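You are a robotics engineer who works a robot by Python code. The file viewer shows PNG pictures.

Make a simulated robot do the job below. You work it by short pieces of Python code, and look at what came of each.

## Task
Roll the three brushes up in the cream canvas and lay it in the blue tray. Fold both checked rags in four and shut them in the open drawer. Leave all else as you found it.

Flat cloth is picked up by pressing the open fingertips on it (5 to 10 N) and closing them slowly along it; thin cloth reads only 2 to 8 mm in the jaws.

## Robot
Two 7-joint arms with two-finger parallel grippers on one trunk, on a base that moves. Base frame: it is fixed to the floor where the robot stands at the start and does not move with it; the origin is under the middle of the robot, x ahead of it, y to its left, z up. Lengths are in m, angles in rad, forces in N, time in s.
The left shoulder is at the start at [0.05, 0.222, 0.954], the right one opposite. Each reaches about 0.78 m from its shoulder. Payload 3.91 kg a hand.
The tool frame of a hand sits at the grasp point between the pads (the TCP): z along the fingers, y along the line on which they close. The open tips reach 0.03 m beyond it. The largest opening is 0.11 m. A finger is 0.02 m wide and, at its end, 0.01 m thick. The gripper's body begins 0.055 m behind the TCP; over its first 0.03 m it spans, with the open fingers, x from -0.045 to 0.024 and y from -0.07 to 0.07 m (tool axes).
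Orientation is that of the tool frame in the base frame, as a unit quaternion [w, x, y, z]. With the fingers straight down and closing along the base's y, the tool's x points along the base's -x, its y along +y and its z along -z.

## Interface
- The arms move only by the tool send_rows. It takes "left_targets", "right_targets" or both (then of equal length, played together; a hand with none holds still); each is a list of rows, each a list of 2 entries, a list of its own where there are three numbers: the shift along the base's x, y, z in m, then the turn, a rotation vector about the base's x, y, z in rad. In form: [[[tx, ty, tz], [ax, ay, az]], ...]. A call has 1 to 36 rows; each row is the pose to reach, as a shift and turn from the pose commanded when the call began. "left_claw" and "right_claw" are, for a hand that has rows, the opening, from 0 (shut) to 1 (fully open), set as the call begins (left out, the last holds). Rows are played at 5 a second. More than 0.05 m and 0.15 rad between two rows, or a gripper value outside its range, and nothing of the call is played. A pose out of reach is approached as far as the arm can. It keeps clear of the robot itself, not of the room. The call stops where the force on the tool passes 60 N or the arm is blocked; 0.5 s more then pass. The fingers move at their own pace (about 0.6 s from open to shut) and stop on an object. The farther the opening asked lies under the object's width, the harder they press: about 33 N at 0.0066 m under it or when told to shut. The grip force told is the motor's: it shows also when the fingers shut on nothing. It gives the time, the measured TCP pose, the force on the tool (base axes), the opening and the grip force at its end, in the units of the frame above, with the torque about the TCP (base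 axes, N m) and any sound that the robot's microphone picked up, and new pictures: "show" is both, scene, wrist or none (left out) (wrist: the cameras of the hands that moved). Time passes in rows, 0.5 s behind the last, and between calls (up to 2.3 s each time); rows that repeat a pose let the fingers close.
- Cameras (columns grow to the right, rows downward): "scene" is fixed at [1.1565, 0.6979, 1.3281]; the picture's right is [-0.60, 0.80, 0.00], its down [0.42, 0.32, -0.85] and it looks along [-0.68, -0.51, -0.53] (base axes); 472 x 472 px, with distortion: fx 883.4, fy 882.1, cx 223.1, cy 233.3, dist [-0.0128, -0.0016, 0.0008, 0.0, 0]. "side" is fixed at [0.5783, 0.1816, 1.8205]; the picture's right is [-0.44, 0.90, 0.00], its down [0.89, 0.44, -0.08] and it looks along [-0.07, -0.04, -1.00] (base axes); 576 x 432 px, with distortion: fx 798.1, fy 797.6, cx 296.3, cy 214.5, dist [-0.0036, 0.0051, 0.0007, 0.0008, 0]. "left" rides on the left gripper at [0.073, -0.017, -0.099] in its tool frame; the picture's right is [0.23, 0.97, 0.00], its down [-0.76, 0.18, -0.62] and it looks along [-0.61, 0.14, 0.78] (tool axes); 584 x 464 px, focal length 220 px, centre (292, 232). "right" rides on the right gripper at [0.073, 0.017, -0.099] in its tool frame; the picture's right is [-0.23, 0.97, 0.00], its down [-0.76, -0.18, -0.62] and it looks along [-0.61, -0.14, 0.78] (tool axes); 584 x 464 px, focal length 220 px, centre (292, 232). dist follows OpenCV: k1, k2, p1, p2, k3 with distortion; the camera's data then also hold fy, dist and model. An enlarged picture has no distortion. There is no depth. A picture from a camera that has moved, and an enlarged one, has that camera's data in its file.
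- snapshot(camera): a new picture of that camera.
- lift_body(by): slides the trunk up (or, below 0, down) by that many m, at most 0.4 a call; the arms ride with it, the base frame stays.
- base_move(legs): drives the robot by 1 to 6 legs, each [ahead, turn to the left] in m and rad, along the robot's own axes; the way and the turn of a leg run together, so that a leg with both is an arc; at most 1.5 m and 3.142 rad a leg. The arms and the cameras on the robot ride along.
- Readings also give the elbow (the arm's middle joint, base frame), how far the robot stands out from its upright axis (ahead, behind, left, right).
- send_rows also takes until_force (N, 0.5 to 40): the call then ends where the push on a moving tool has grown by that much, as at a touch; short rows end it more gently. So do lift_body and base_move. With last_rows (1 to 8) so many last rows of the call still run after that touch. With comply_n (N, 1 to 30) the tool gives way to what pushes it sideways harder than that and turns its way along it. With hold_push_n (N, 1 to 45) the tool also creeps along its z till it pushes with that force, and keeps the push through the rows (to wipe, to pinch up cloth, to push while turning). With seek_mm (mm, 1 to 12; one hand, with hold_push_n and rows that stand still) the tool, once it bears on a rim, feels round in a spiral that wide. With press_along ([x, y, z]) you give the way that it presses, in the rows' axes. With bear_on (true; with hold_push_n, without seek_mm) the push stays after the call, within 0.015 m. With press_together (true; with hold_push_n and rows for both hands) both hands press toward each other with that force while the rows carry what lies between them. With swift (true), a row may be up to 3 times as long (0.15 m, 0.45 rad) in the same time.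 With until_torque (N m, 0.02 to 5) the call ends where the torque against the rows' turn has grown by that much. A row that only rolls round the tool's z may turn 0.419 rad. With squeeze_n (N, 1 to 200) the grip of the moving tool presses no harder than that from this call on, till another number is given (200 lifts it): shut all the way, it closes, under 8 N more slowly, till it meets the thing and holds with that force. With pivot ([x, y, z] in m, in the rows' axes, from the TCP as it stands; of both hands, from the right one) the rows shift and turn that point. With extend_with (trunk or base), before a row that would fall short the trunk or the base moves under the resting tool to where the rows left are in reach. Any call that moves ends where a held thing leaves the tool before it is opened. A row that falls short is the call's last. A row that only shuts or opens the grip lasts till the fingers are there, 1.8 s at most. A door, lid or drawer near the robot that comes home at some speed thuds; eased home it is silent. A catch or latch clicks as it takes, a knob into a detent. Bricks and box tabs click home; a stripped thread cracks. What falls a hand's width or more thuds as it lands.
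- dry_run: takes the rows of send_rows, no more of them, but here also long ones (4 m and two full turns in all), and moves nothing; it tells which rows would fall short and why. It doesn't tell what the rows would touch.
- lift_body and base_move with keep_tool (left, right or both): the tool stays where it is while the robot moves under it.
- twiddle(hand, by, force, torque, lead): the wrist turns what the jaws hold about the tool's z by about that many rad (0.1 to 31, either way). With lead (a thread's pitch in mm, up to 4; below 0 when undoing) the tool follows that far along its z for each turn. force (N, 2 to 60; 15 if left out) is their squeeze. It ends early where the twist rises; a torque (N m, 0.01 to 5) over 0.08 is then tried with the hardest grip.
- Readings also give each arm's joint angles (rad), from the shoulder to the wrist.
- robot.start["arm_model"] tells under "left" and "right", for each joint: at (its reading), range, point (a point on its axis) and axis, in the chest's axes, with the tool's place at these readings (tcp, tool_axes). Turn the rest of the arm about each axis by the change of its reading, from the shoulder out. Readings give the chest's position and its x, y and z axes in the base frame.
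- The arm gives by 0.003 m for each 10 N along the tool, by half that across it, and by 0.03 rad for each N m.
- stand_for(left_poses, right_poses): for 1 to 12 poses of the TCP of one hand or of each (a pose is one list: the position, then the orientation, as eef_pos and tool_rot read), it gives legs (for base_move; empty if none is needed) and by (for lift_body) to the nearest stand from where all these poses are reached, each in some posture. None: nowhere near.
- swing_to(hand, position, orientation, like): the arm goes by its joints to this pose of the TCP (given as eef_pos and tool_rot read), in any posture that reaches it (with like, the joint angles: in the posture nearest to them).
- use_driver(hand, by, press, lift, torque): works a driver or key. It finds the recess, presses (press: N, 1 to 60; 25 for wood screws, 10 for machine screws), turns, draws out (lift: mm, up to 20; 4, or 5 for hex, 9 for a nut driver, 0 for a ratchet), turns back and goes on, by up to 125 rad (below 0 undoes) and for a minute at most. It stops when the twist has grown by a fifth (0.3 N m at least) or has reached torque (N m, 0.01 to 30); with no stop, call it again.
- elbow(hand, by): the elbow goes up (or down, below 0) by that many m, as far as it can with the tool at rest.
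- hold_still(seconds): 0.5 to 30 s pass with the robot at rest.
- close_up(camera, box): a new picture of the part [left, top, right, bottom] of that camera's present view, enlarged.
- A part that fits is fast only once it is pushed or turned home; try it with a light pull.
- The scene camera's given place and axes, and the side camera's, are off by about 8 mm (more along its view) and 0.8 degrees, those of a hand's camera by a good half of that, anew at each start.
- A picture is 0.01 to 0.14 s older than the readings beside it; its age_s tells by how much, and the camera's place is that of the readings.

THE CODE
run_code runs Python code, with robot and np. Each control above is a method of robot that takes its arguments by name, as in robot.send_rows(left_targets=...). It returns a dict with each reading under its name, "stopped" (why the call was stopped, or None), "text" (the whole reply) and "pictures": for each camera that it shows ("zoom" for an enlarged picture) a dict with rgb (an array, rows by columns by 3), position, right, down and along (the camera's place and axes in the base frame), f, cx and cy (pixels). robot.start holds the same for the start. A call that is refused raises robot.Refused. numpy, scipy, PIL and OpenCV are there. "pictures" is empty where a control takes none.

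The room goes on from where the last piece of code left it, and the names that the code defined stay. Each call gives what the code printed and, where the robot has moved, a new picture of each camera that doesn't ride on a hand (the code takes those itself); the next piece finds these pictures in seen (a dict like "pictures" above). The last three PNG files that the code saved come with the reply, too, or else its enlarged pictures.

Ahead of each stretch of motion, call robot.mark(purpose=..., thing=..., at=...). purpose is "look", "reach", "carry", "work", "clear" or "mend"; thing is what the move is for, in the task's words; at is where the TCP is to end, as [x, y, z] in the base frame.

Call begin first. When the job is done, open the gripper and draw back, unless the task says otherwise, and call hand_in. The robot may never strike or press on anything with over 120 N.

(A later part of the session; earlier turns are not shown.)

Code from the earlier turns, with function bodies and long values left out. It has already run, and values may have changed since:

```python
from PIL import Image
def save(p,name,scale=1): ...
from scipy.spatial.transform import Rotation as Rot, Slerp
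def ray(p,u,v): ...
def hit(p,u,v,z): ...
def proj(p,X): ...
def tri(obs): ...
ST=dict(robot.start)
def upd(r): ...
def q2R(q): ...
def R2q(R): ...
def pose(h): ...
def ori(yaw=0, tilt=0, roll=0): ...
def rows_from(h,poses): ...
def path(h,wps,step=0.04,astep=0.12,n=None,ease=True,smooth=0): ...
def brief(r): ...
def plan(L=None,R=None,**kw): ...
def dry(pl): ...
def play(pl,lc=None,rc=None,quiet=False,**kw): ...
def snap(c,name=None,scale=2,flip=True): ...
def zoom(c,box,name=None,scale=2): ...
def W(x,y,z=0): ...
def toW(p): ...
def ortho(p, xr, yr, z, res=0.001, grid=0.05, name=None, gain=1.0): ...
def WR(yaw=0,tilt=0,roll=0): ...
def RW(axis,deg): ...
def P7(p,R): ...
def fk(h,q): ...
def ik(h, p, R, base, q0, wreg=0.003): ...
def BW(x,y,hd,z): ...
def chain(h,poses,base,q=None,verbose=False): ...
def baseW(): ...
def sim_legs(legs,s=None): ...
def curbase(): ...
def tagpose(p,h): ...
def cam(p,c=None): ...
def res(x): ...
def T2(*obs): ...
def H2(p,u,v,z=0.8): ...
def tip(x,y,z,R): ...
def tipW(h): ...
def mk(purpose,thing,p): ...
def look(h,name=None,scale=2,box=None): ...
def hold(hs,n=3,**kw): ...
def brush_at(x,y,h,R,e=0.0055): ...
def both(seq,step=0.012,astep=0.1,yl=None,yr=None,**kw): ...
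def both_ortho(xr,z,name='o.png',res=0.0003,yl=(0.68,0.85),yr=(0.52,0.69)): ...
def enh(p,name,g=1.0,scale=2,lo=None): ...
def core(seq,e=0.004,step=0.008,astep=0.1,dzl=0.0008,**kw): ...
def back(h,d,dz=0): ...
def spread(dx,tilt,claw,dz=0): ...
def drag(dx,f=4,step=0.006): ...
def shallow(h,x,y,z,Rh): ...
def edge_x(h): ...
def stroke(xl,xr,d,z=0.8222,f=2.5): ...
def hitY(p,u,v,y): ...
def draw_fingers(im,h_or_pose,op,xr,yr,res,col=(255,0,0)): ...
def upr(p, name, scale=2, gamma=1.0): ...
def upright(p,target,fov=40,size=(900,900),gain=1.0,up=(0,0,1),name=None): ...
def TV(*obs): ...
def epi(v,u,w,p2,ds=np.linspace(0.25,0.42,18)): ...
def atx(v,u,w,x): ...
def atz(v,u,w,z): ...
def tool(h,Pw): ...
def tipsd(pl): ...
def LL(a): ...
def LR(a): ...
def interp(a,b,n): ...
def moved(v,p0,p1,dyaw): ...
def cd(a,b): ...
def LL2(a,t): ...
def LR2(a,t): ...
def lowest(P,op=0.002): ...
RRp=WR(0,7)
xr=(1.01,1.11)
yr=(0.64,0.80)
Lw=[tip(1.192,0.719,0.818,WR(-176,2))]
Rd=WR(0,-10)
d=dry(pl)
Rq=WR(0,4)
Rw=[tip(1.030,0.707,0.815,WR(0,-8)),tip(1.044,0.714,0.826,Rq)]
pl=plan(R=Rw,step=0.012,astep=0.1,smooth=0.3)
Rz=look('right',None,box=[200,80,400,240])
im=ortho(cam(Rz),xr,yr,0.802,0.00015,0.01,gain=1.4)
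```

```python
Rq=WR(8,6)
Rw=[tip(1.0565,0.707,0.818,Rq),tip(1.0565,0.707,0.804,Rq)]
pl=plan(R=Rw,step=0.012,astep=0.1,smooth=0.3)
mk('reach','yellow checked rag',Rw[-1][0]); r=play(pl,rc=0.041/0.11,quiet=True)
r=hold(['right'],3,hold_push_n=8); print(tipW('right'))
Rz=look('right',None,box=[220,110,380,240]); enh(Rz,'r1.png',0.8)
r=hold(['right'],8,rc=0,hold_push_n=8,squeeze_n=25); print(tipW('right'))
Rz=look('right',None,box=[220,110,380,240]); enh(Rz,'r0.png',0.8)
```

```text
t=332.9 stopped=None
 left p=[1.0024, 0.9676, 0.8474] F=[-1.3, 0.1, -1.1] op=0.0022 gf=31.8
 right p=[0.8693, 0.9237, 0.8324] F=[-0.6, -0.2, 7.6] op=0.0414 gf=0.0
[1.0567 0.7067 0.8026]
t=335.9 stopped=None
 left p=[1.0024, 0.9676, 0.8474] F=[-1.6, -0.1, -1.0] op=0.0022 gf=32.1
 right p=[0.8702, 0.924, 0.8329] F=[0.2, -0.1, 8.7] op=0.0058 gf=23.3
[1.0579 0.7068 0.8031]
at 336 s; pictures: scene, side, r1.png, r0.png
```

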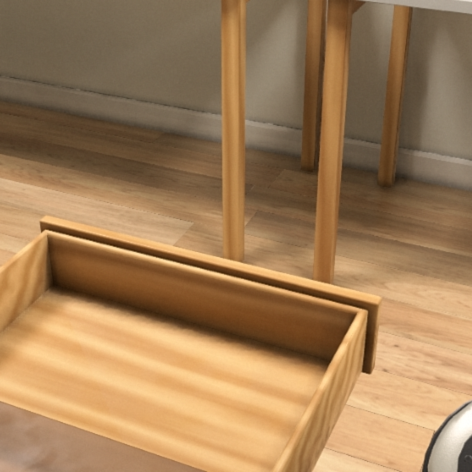

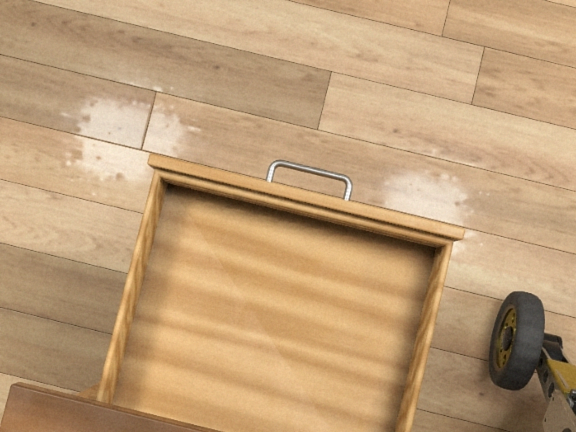

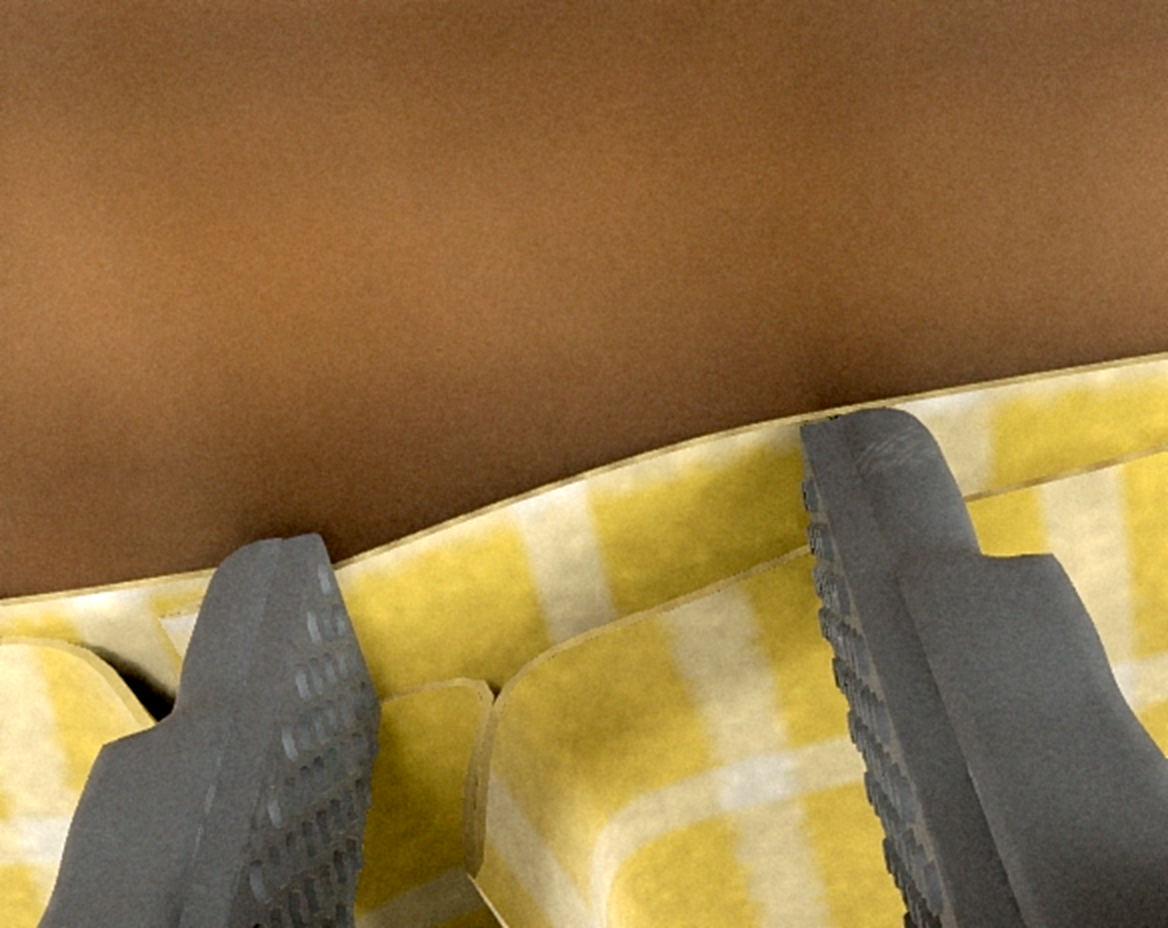

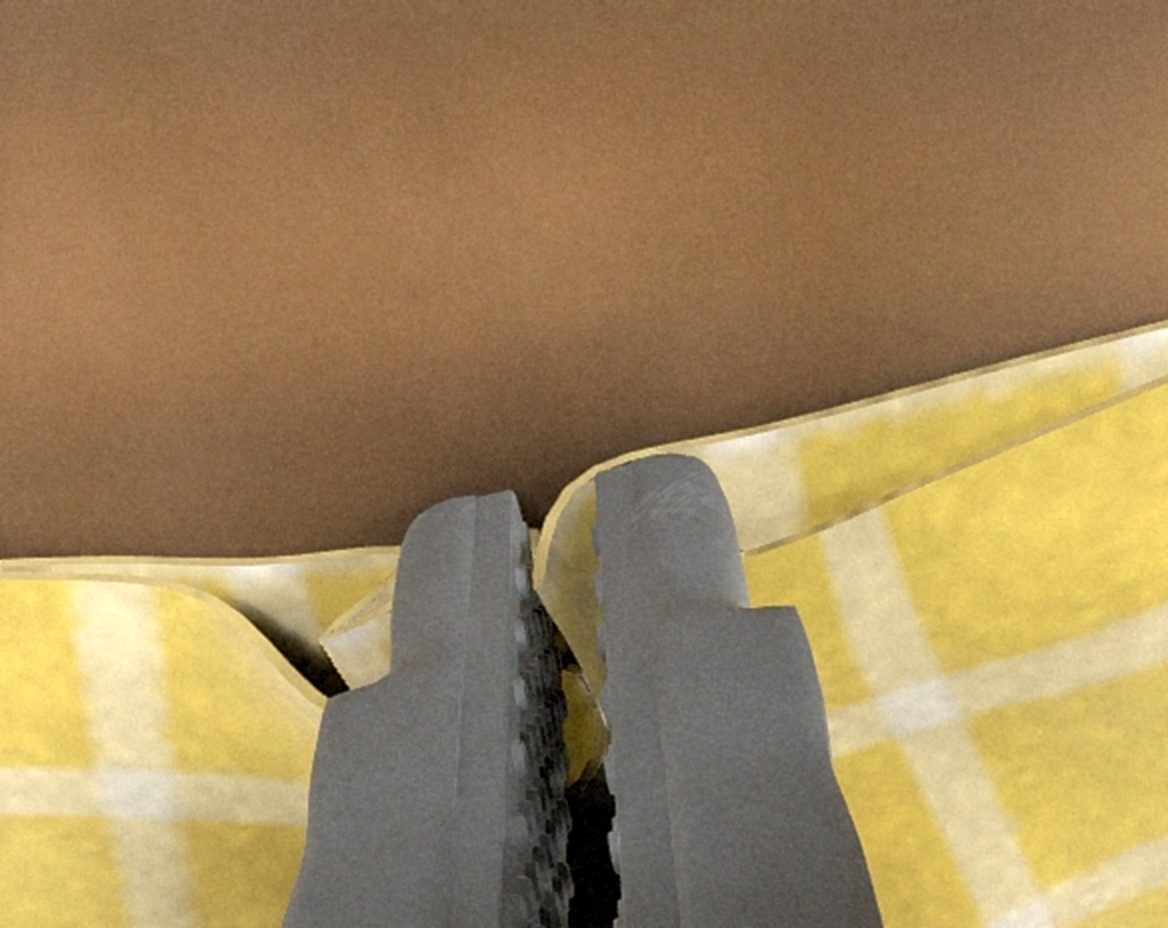

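```python
print(tipW('left'),tipW('right'))
```

```text
[1.192  0.7192 0.8174] [1.0579 0.7068 0.8031]
at 336 s; pictures: none, as the robot has not moved
```

```python
pl_=look('left','l.png'); pr_=look('right','r.png'); ps_=snap('side'); save(ps_,'s.png',2)
for k,v in ST.items():
    if 'pictures' not in k and 'text' not in k: print(k,v)
```

```text
stopped None
t 335.9
left_eef_pos [1.0024, 0.9676, 0.8474]
left_tool_rot [0.004, 0.99, 0.142, -0.019]
left_force [-1.6, -0.1, -1.0]
left_wrist_torque [-0.22, -0.25, -0.09]
left_opening 0.0022
left_grasp_force 32.1
left_joint angles [1.429, -0.035, -1.803, 0.78, 1.665, -1.333, -2.267]
left_elbow [0.768, 1.111, 1.11]
right_eef_pos [0.8702, 0.924, 0.8329]
right_tool_rot [0.056, -0.178, 0.982, 0.009]
right_force [0.2, -0.1, 8.7]
right_wrist_torque [-0.07, -0.06, -0.05]
right_opening 0.0058
right_grasp_force 23.3
right_joint angles [0.981, 0.291, -1.335, 1.717, 0.913, -1.648, 1.182]
right_elbow [0.827, 0.63, 0.998]
trunk travel left (down, up) [-0.395, 0.087]
robot x, y, heading [0.4758, 0.847, 0.224]
stands out [0.64, 0.29, 0.29, 0.35]
chest position [0.4758, 0.8463, 1.156]
chest axes [[0.975, 0.2224, 0.0005], [-0.2224, 0.975, 0.0], [-0.0005, -0.0001, 1.0]]
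arm_model {'left': {'at': [-0.58329, 2.25985, 0.69516, 1.98374, 2.08584, -1.34739, 0.7751], 'range': [[-1.15192, 2.96706], [-0.40143, 2.56563], [-2.56563, 2.56563], [0.03491, 2.51327], [-2.86234, 2.86234], [-2.00713, 2.00713], [-3.00197, 3.00197]], 'point': [[0.05, 0.1578, 0.0], [0.05, 0.2222, 0.0], [0.0813, 0.2912, 0.0474], [0.1725, 0.4438, 0.1577], [0.2504, 0.3917, 0.1469], [0.3866, 0.258, 0.1033], [0.3867, 0.2581, 0.0483]], 'axis': [[0.0, -1.0, 0.0], [0.8347, 0.0, -0.5507], [-0.3502, -0.7718, -0.5307], [0.2082, 0.4883, -0.8475], [-0.6959, 0.6828, 0.2224], [-0.7007, -0.7135, -0.0019], [-0.0008, -0.0019, 1.0]], 'slides': [False, False, False, False, False, False, False], 'tcp': [0.3868, 0.2584, -0.0867], 'tool_axes': [[-1.0, 0.0011, -0.0008], [0.0011, 1.0, 0.0019], [0.0008, 0.0019, -1.0]]}, 'right': {'at': [1.88112, 0.36181, -1.52908, 1.69105, -1.26187, 1.68494, -1.79071], 'range': [[-1.15192, 2.96706], [-0.40143, 2.56563], [-2.56563, 2.56563], [0.03491, 2.51327], [-2.86234, 2.86234], [-2.00713, 2.00713], [-3.00197, 3.00197]], 'point': [[0.05, -0.1578, 0.0], [0.05, -0.2222, 0.0], [0.1295, -0.2538, 0.0255], [0.3215, -0.3089, 0.088], [0.3598, -0.2242, 0.1043], [0.4018, -0.0342, 0.1264], [0.4018, -0.0343, 0.0714]], 'axis': [[0.0, -1.0, 0.0], [0.3054, 0.0, -0.9522], [0.8906, -0.3539, 0.2856], [-0.3192, -0.039, 0.9469], [0.2148, 0.9702, 0.1124], [-0.9764, 0.216, 0.0008], [-0.0011, -0.0012, -1.0]], 'slides': [False, False, False, False, False, False, False], 'tcp': [0.4016, -0.0345, -0.0636], 'tool_axes': [[-1.0, -0.0021, 0.0011], [-0.0021, 1.0, -0.0012], [-0.0011, -0.0012, -1.0]]}}
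left joints allow a turn about the tool's z of [0.698, -5.236]
right joints allow a turn about the tool's z of [2.443, -4.363]
cut short leg 3
stopped in row 10 (left hand) the force on the tool changed by as much as was asked; the commanded pose now lies on the row's line, as far along as the tool got
left_mean force [-1.31, -0.03, -1.13]
right_mean force [0.13, -0.15, 7.9]
at 336 s; pictures: l.png, r.png, s.png
```

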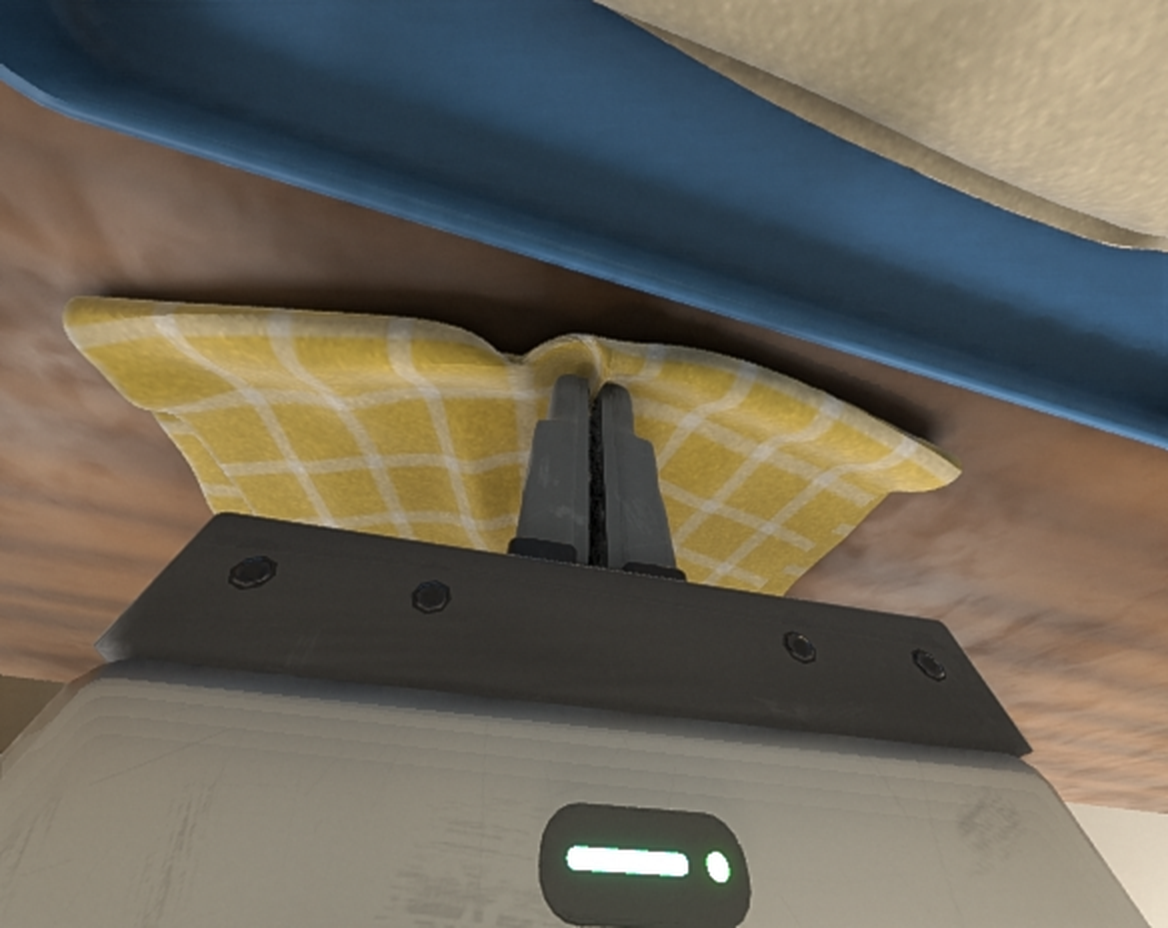

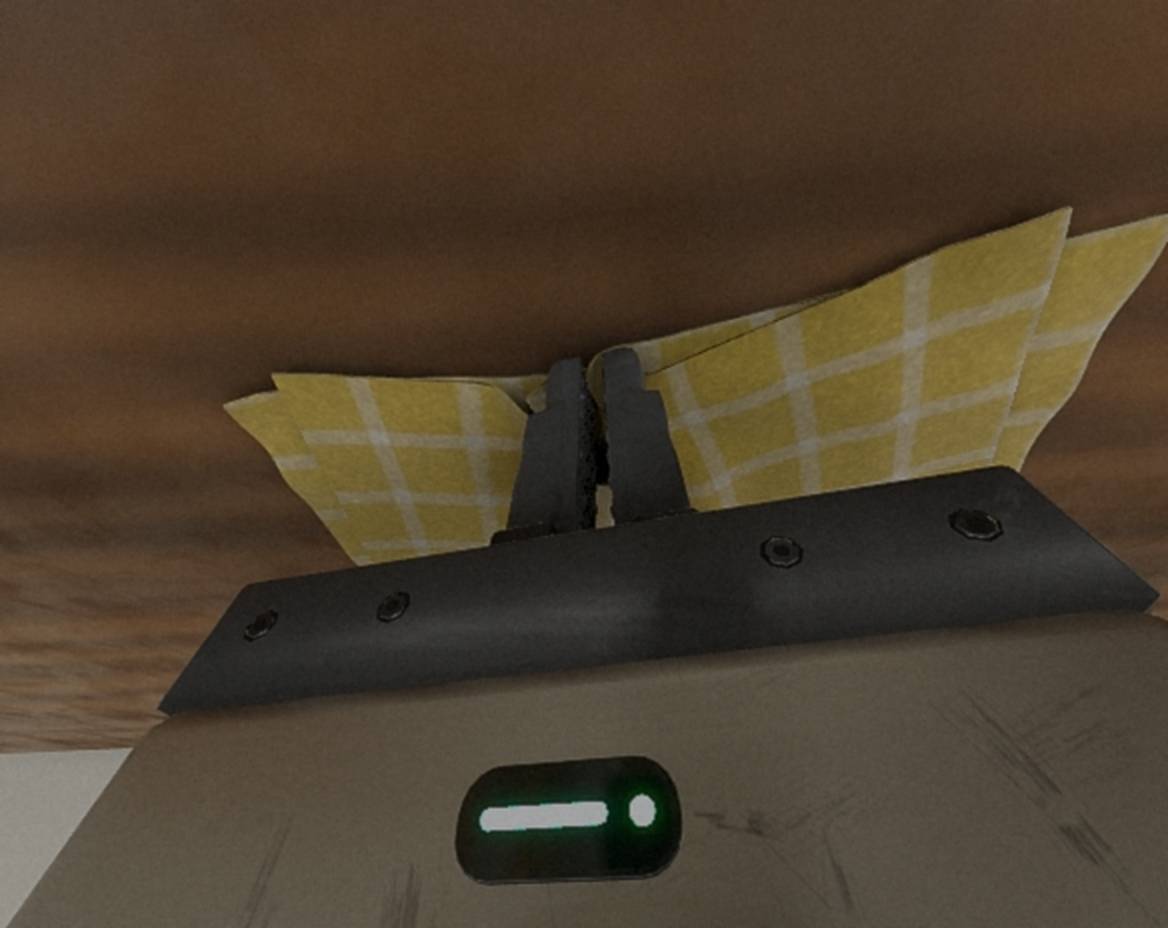

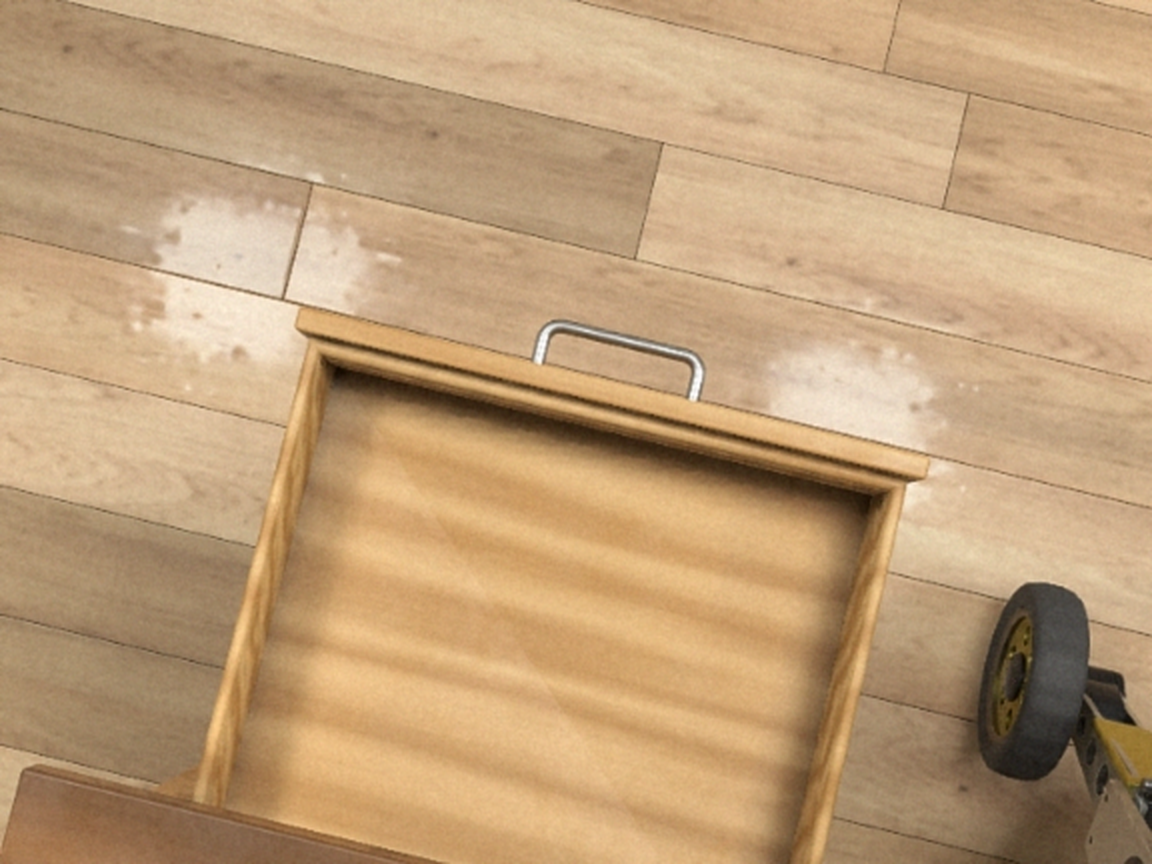

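```python
RL=pose('left')[1]; RR=pose('right')[1]
gl=tip(1.188,0.718,0.848,RL); gr=tip(1.058,0.7075,0.843,RR)
pl=plan(L=[gl],R=[gr],step=0.012)
print(len(pl['left']), dry(pl)['text'][:200])
mk('work','yellow checked rag',gr[0])
r=play(pl)
pl_=look('left','l.png'); pr_=look('right'); enh(pr_,'r.png',0.7)
```

```text
DRY every row is in reach
5 every row is in reach
t=337.3 stopped=None
 left p=[0.9985, 0.9655, 0.8783] F=[-2.2, -0.1, -0.1] op=0.0022 gf=32.0
 right p=[0.8694, 0.924, 0.8693] F=[0.1, -0.7, 1.0] op=0.0032 gf=33.3
at 337 s; pictures: scene, side, l.png, r.png
```

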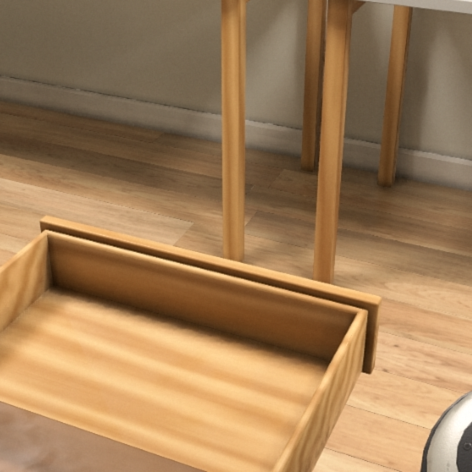

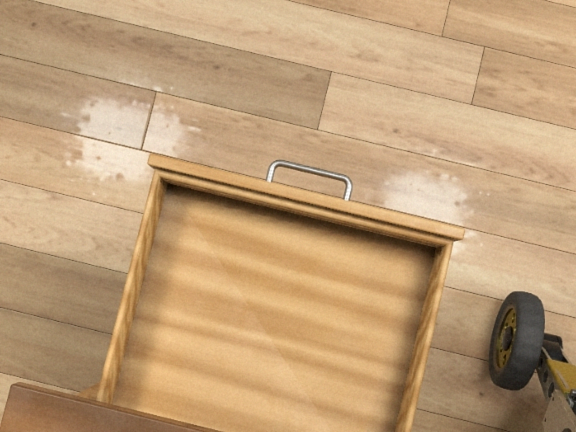

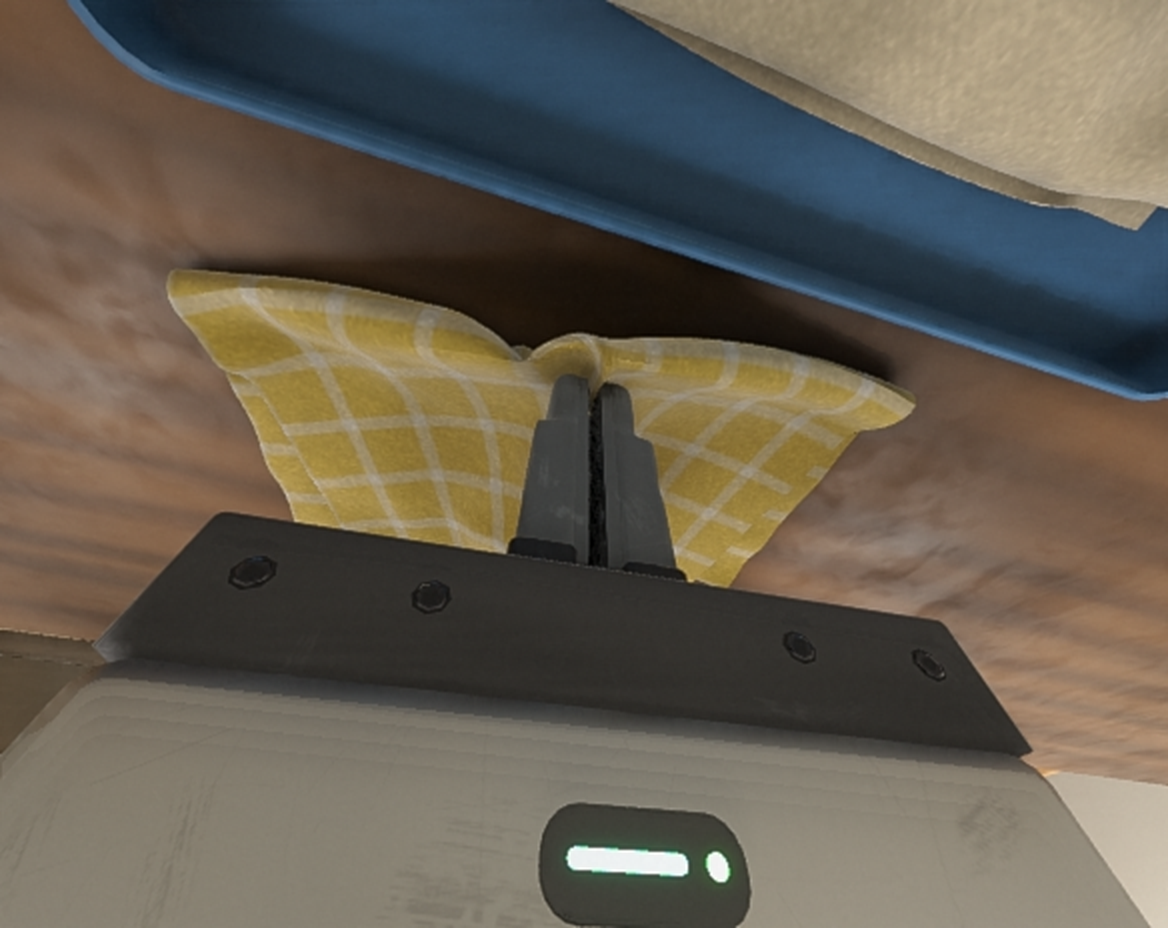

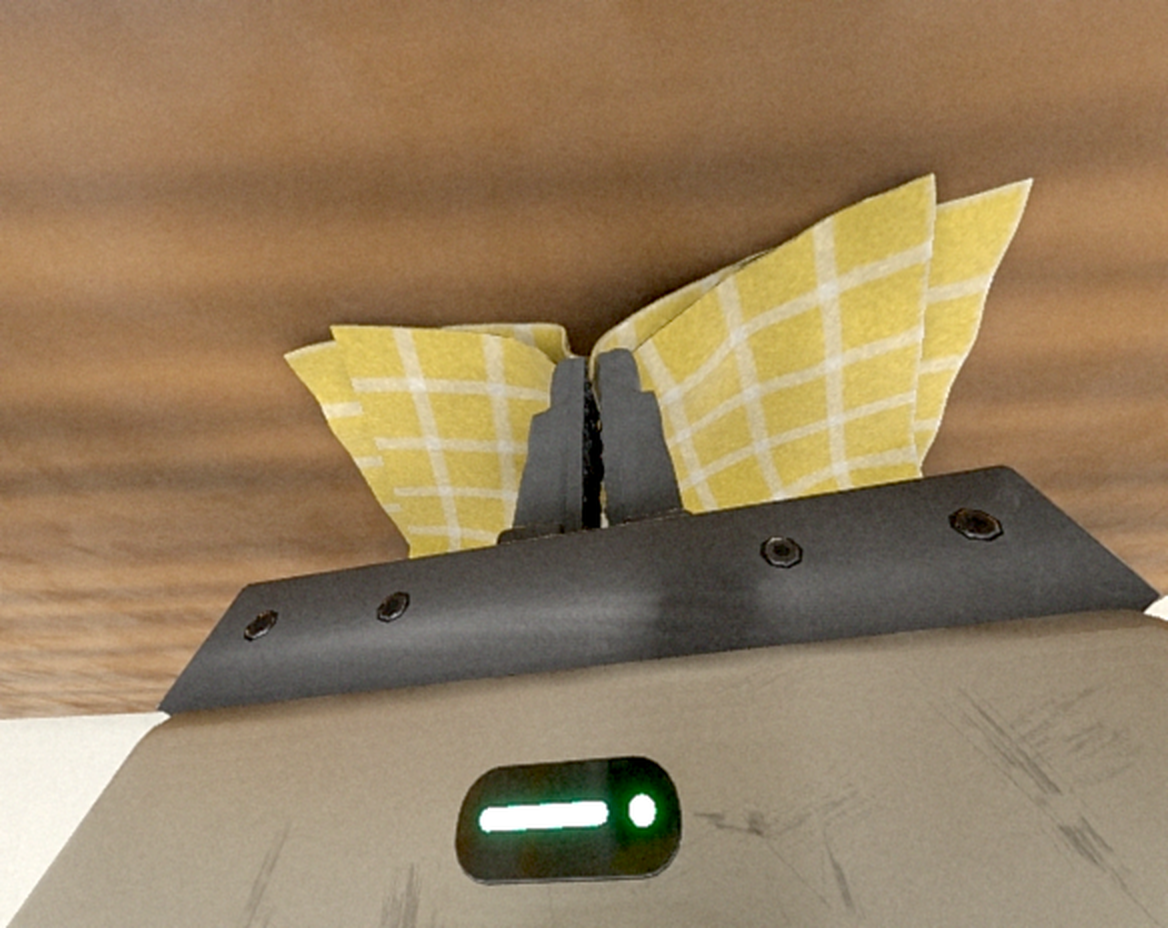

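```python
z=look('right',box=[245,130,345,210]); enh(z,'r.png',0.7,scale=2)
print(z['rgb'].shape)
```

```text
(464, 584, 3)
at 337 s; pictures: r.png
```

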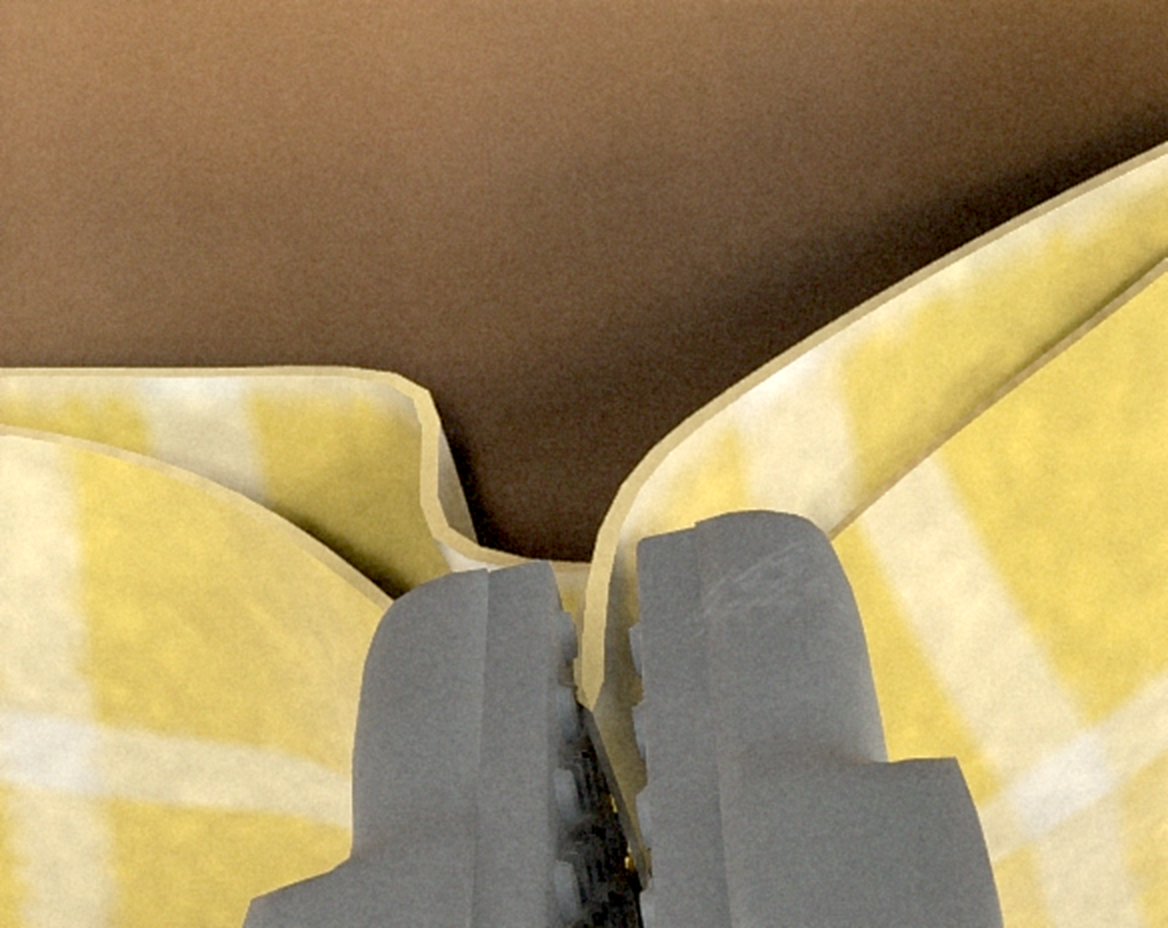

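```python
RL=WR(-178,3); RR=WR(4,5)
L=[tip(1.186,0.718,0.95,RL),tip(1.172,0.716,1.02,RL)]
Rr=[tip(1.056,0.710,0.945,RR),tip(1.042,0.712,1.015,RR)]
pl=plan(L=L,R=Rr,step=0.025,smooth=1)
print(len(pl['left']), dry(pl)['text'][:200]); print(tipsd(pl))
mk('work','yellow checked rag',Rr[-1][0])
r=play(pl)
pl_=look('left','l.png'); pr_=look('right'); enh(pr_,'r.png',0.7)
```

```text
DRY every row is in reach
9 every row is in reach
[0.131, 0.131, 0.131, 0.131, 0.13, 0.13, 0.13, 0.13, 0.13]
t=339.6 stopped=None
 left p=[0.9849, 0.9599, 1.0498] F=[-0.9, -0.6, 0.3] op=0.0022 gf=31.6
 right p=[0.8545, 0.9267, 1.0456] F=[0.3, -0.3, 0.0] op=0.0032 gf=33.3
at 340 s; pictures: scene, side, l.png, r.png
```

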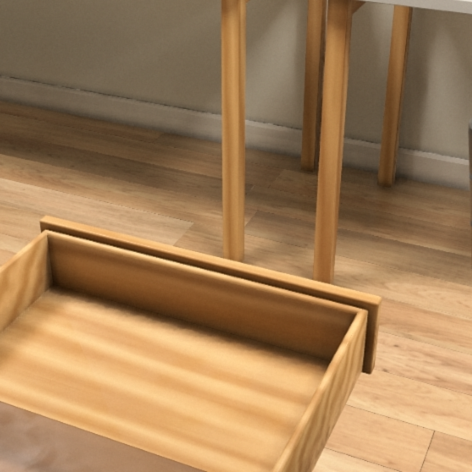

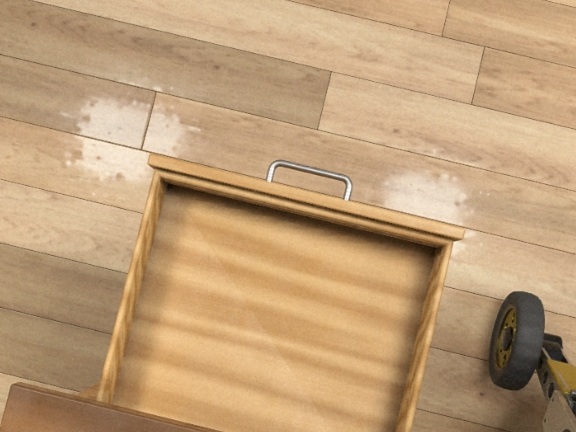

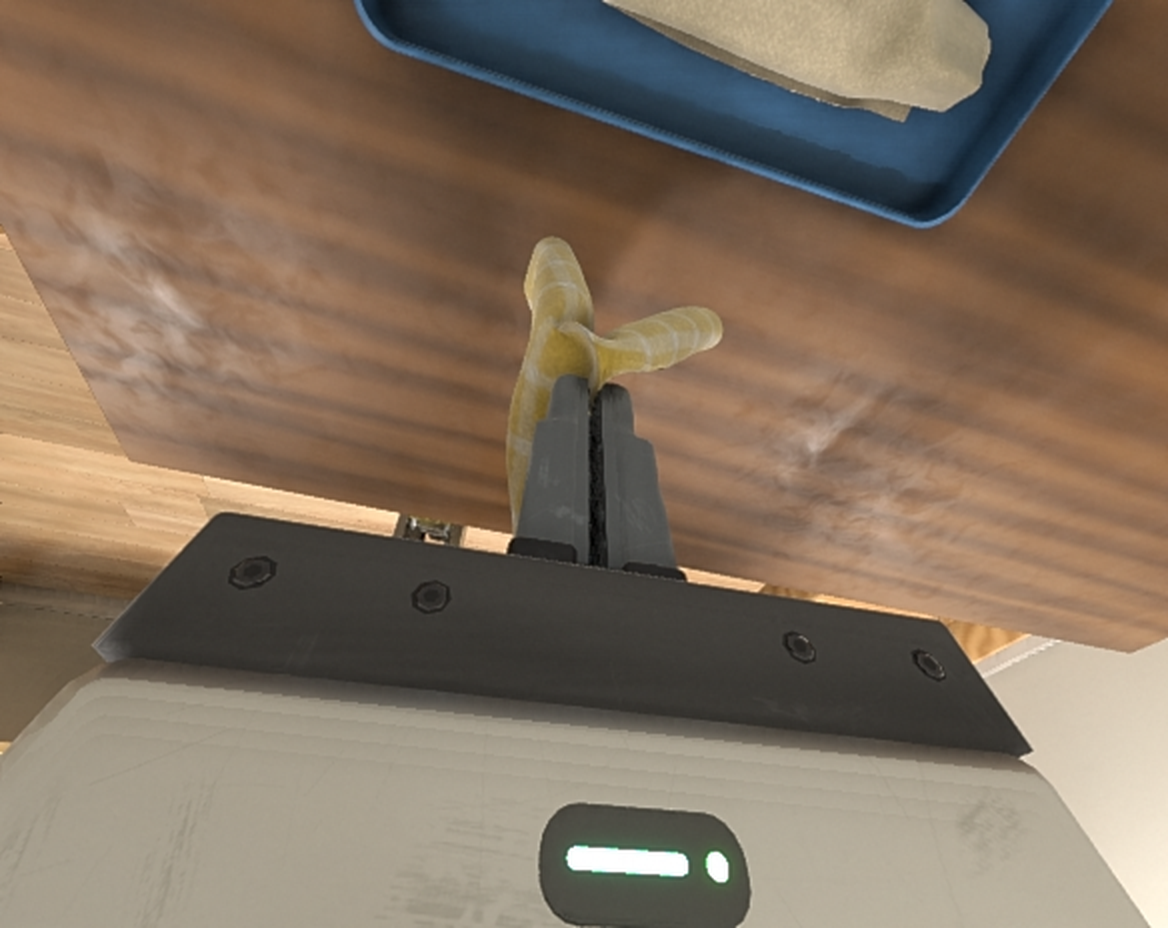

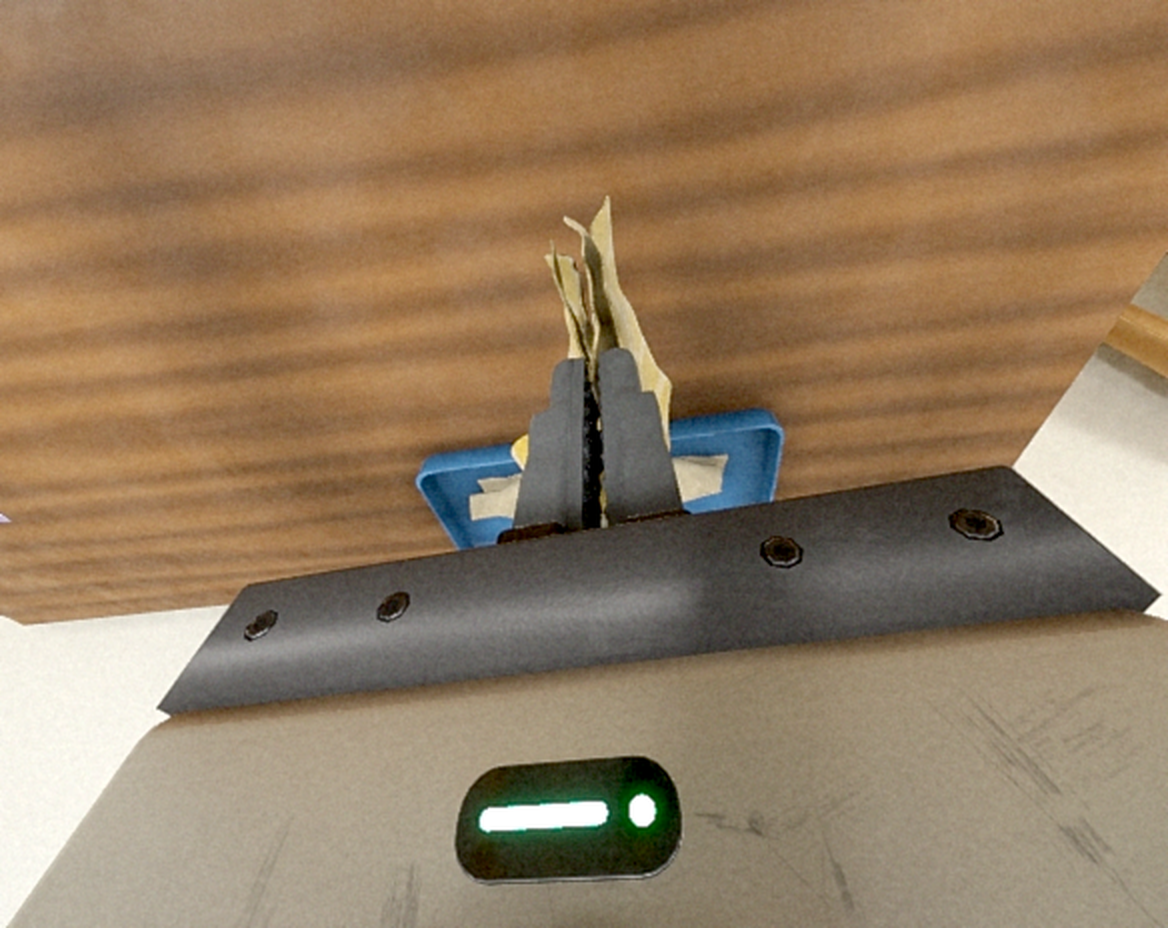

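```python
def ray(p,u,v):
    c=cam(p); d=c['along']+(u/2-c['cx'])/c['f']*c['right']+(v/2-c['cy'])/c['f']*c['down']; return c['position'],d/np.linalg.norm(d)
def onsphere(p,u,v,cW,r):
    o,d=ray(p,u,v); c=W(*cW); b=(c-o)@d; q=b*b-((c-o)@(c-o)-r*r)
    return toW(o+d*(b+np.sqrt(max(q,0))))
g=tipW('left')
for r_ in (0.14,0.16): print(r_,onsphere(pl_,715,322,g,r_),onsphere(pl_,552,240,g,r_))
g=tipW('right')
for r_ in (0.14,0.165): print(r_,[onsphere(pr_,u,v,g,r_) for u,v in((607,197),(566,217),(552,242),(546,256))])
def pair(cx,cy,cz,phi,lean,d=0.13,tl=2,tr=3,dz=0.005):
    u=np.array([np.cos(np.radians(phi)),np.sin(np.radians(phi)),0])
    ax=W(*(-u))-W(0,0,0); Rl=Rot.from_rotvec(ax*np.radians(lean))
    a=np.array([cx,cy,cz])+u*d/2; b=np.array([cx,cy,cz])-u*d/2
    return tip(a[0],a[1],a[2]+dz/2,Rl*WR(-180+phi,tl)),tip(b[0],b[1],b[2]-dz/2,Rl*WR(phi,tr))
rot=[pair(1.107-0.05*s,0.714+0.005*s,1.018+0.012*s,90*s+2*(1-s),12*s) for s in np.linspace(0,1,7)[1:]]
plr=plan(L=[a for a,b in rot],R=[b for a,b in rot],step=0.03,astep=0.12)
print(len(plr['left']),dry(plr)['text'][:400]); print(tipsd(plr))
eL,qL=chain('left',plr['left'],curbase()); eR,qR=chain('right',plr['right'],curbase()); print(eL,np.round(qL,2),eR,np.round(qR,2))
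lay=[pair(0.635,0.1,1.03,0,12),pair(0.635,0.0,0.98,0,18),pair(0.635,-0.08,0.89,0,22),pair(0.635,-0.135,0.835,0,25),pair(0.635,-0.10,0.815,0,25),pair(0.635,-0.04,0.77,0,25),pair(0.635,0.04,0.682,0,28)]
for bs in [(0.60,0.52,-90,1.156),(0.60,0.48,-90,1.156),(0.60,0.50,-90,1.10),(0.58,0.52,-88,1.156)]:
    b=BW(*bs); print(bs,chain('left',[a for a,_ in lay],b,qL)[0],chain('right',[c for _,c in lay],b,qR)[0])
```

```text
0.14 [1.1703 0.6428 0.9004] [1.1825 0.7414 0.8826]
0.16 [1.164  0.6356 0.8817] [1.177  0.7419 0.862 ]
0.14 [array([1.021, 0.726, 0.878]), array([1.0268, 0.7032, 0.8769]), array([1.0375, 0.6932, 0.8771]), array([1.0439, 0.6884, 0.8778])]
0.165 [array([1.0269, 0.7265, 0.852 ]), array([1.0331, 0.7015, 0.8513]), array([1.0448, 0.6906, 0.8522]), array([1.0517, 0.6853, 0.8532])]
DRY every row is in reach
14 every row is in reach
[0.13, 0.13, 0.13, 0.13, 0.13, 0.129, 0.13, 0.129, 0.13, 0.129, 0.13, 0.129, 0.129, 0.13]
[0, 0, 0, 0, 0, 0, 0, 0, 0, 0, 0, 0, 0, 0] [ 2.06  0.52 -1.78  1.98  1.77 -1.38 -0.15] [0, 0, 0, 0, 0, 0, 0, 0, 0, 0, 0, 0, 0, 0] [ 1.64  0.52 -1.33  1.99  1.53 -1.72 -0.12]
(0.6, 0.52, -90, 1.156) [0, 0, 0, 0, 0, 0, 0] [0, 0, 0, 0, 0, 0, 0]
(0.6, 0.48, -90, 1.156) [0, 0, 0, 0, 0, 0, 0] [0, 0, 0, 0, 0, 0, 0]
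(0.6, 0.5, -90, 1.1) [0, 0, 0, 0, 0, 0, 0] [0, 0, 0, 0, 0, 0, 0]
(0.58, 0.52, -88, 1.156) [0, 0, 0, 0, 0, 0, 0] [0, 0, 0, 0, 0, 0, 0]
at 341 s; pictures: scene, side
```

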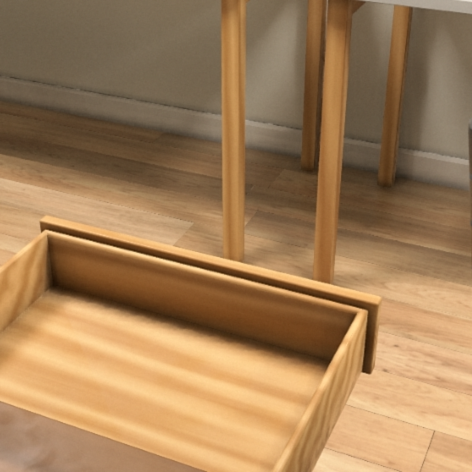

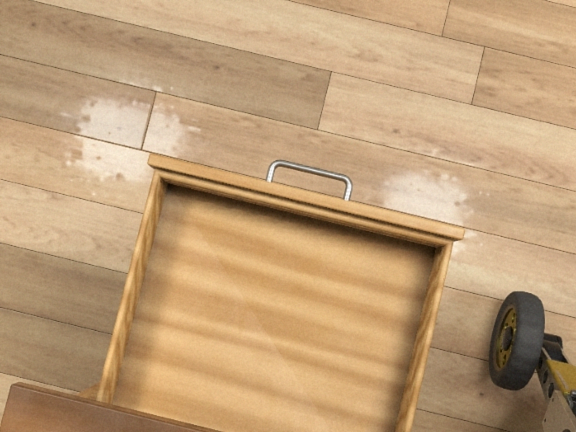

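```python
legs=[[-0.125,-np.pi/2],[0.28,0]]
tr=sim_legs(legs); print(tr[19],tr[-1])
mk('carry','yellow checked rag',W(0.57,0.11,1.06))
r=play(plr)
if r['stopped'] is None:
    r=upd(robot.base_move(legs=legs)); brief(r)
print(baseW(),np.degrees(baseW()[2]),tipW('left'),tipW('right'), ST['stands out'])
pl_=look('left','l.png'); pr_=look('right'); enh(pr_,'r.png',0.7)
```

```text
[ 0.5734  0.7991 -1.5719] [ 0.5731  0.5191 -1.5719]
t=344.1 stopped=None
 left p=[0.849, 0.9999, 1.0617] F=[-1.1, -0.6, -0.3] op=0.002 gf=31.9
 right p=[0.8785, 0.8698, 1.0559] F=[-1.1, 0.5, 0.4] op=0.0029 gf=32.9
t=350.1 stopped=None
 left p=[0.5984, 0.269, 1.0614] F=[-1.9, 0.9, -0.1] op=0.0022 gf=31.5
 right p=[0.469, 0.2391, 1.0558] F=[-1.6, -0.1, -0.3] op=0.0029 gf=33.2
(np.float64(0.5772173102325878), np.float64(0.5251913715664572), np.float64(-1.5661474735072685)) -89.73364032704339 [0.6424 0.1224 1.0321] [0.512  0.1223 1.0264] [0.44, 0.29, 0.41, 0.42]
at 351 s; pictures: scene, side, l.png, r.png
```

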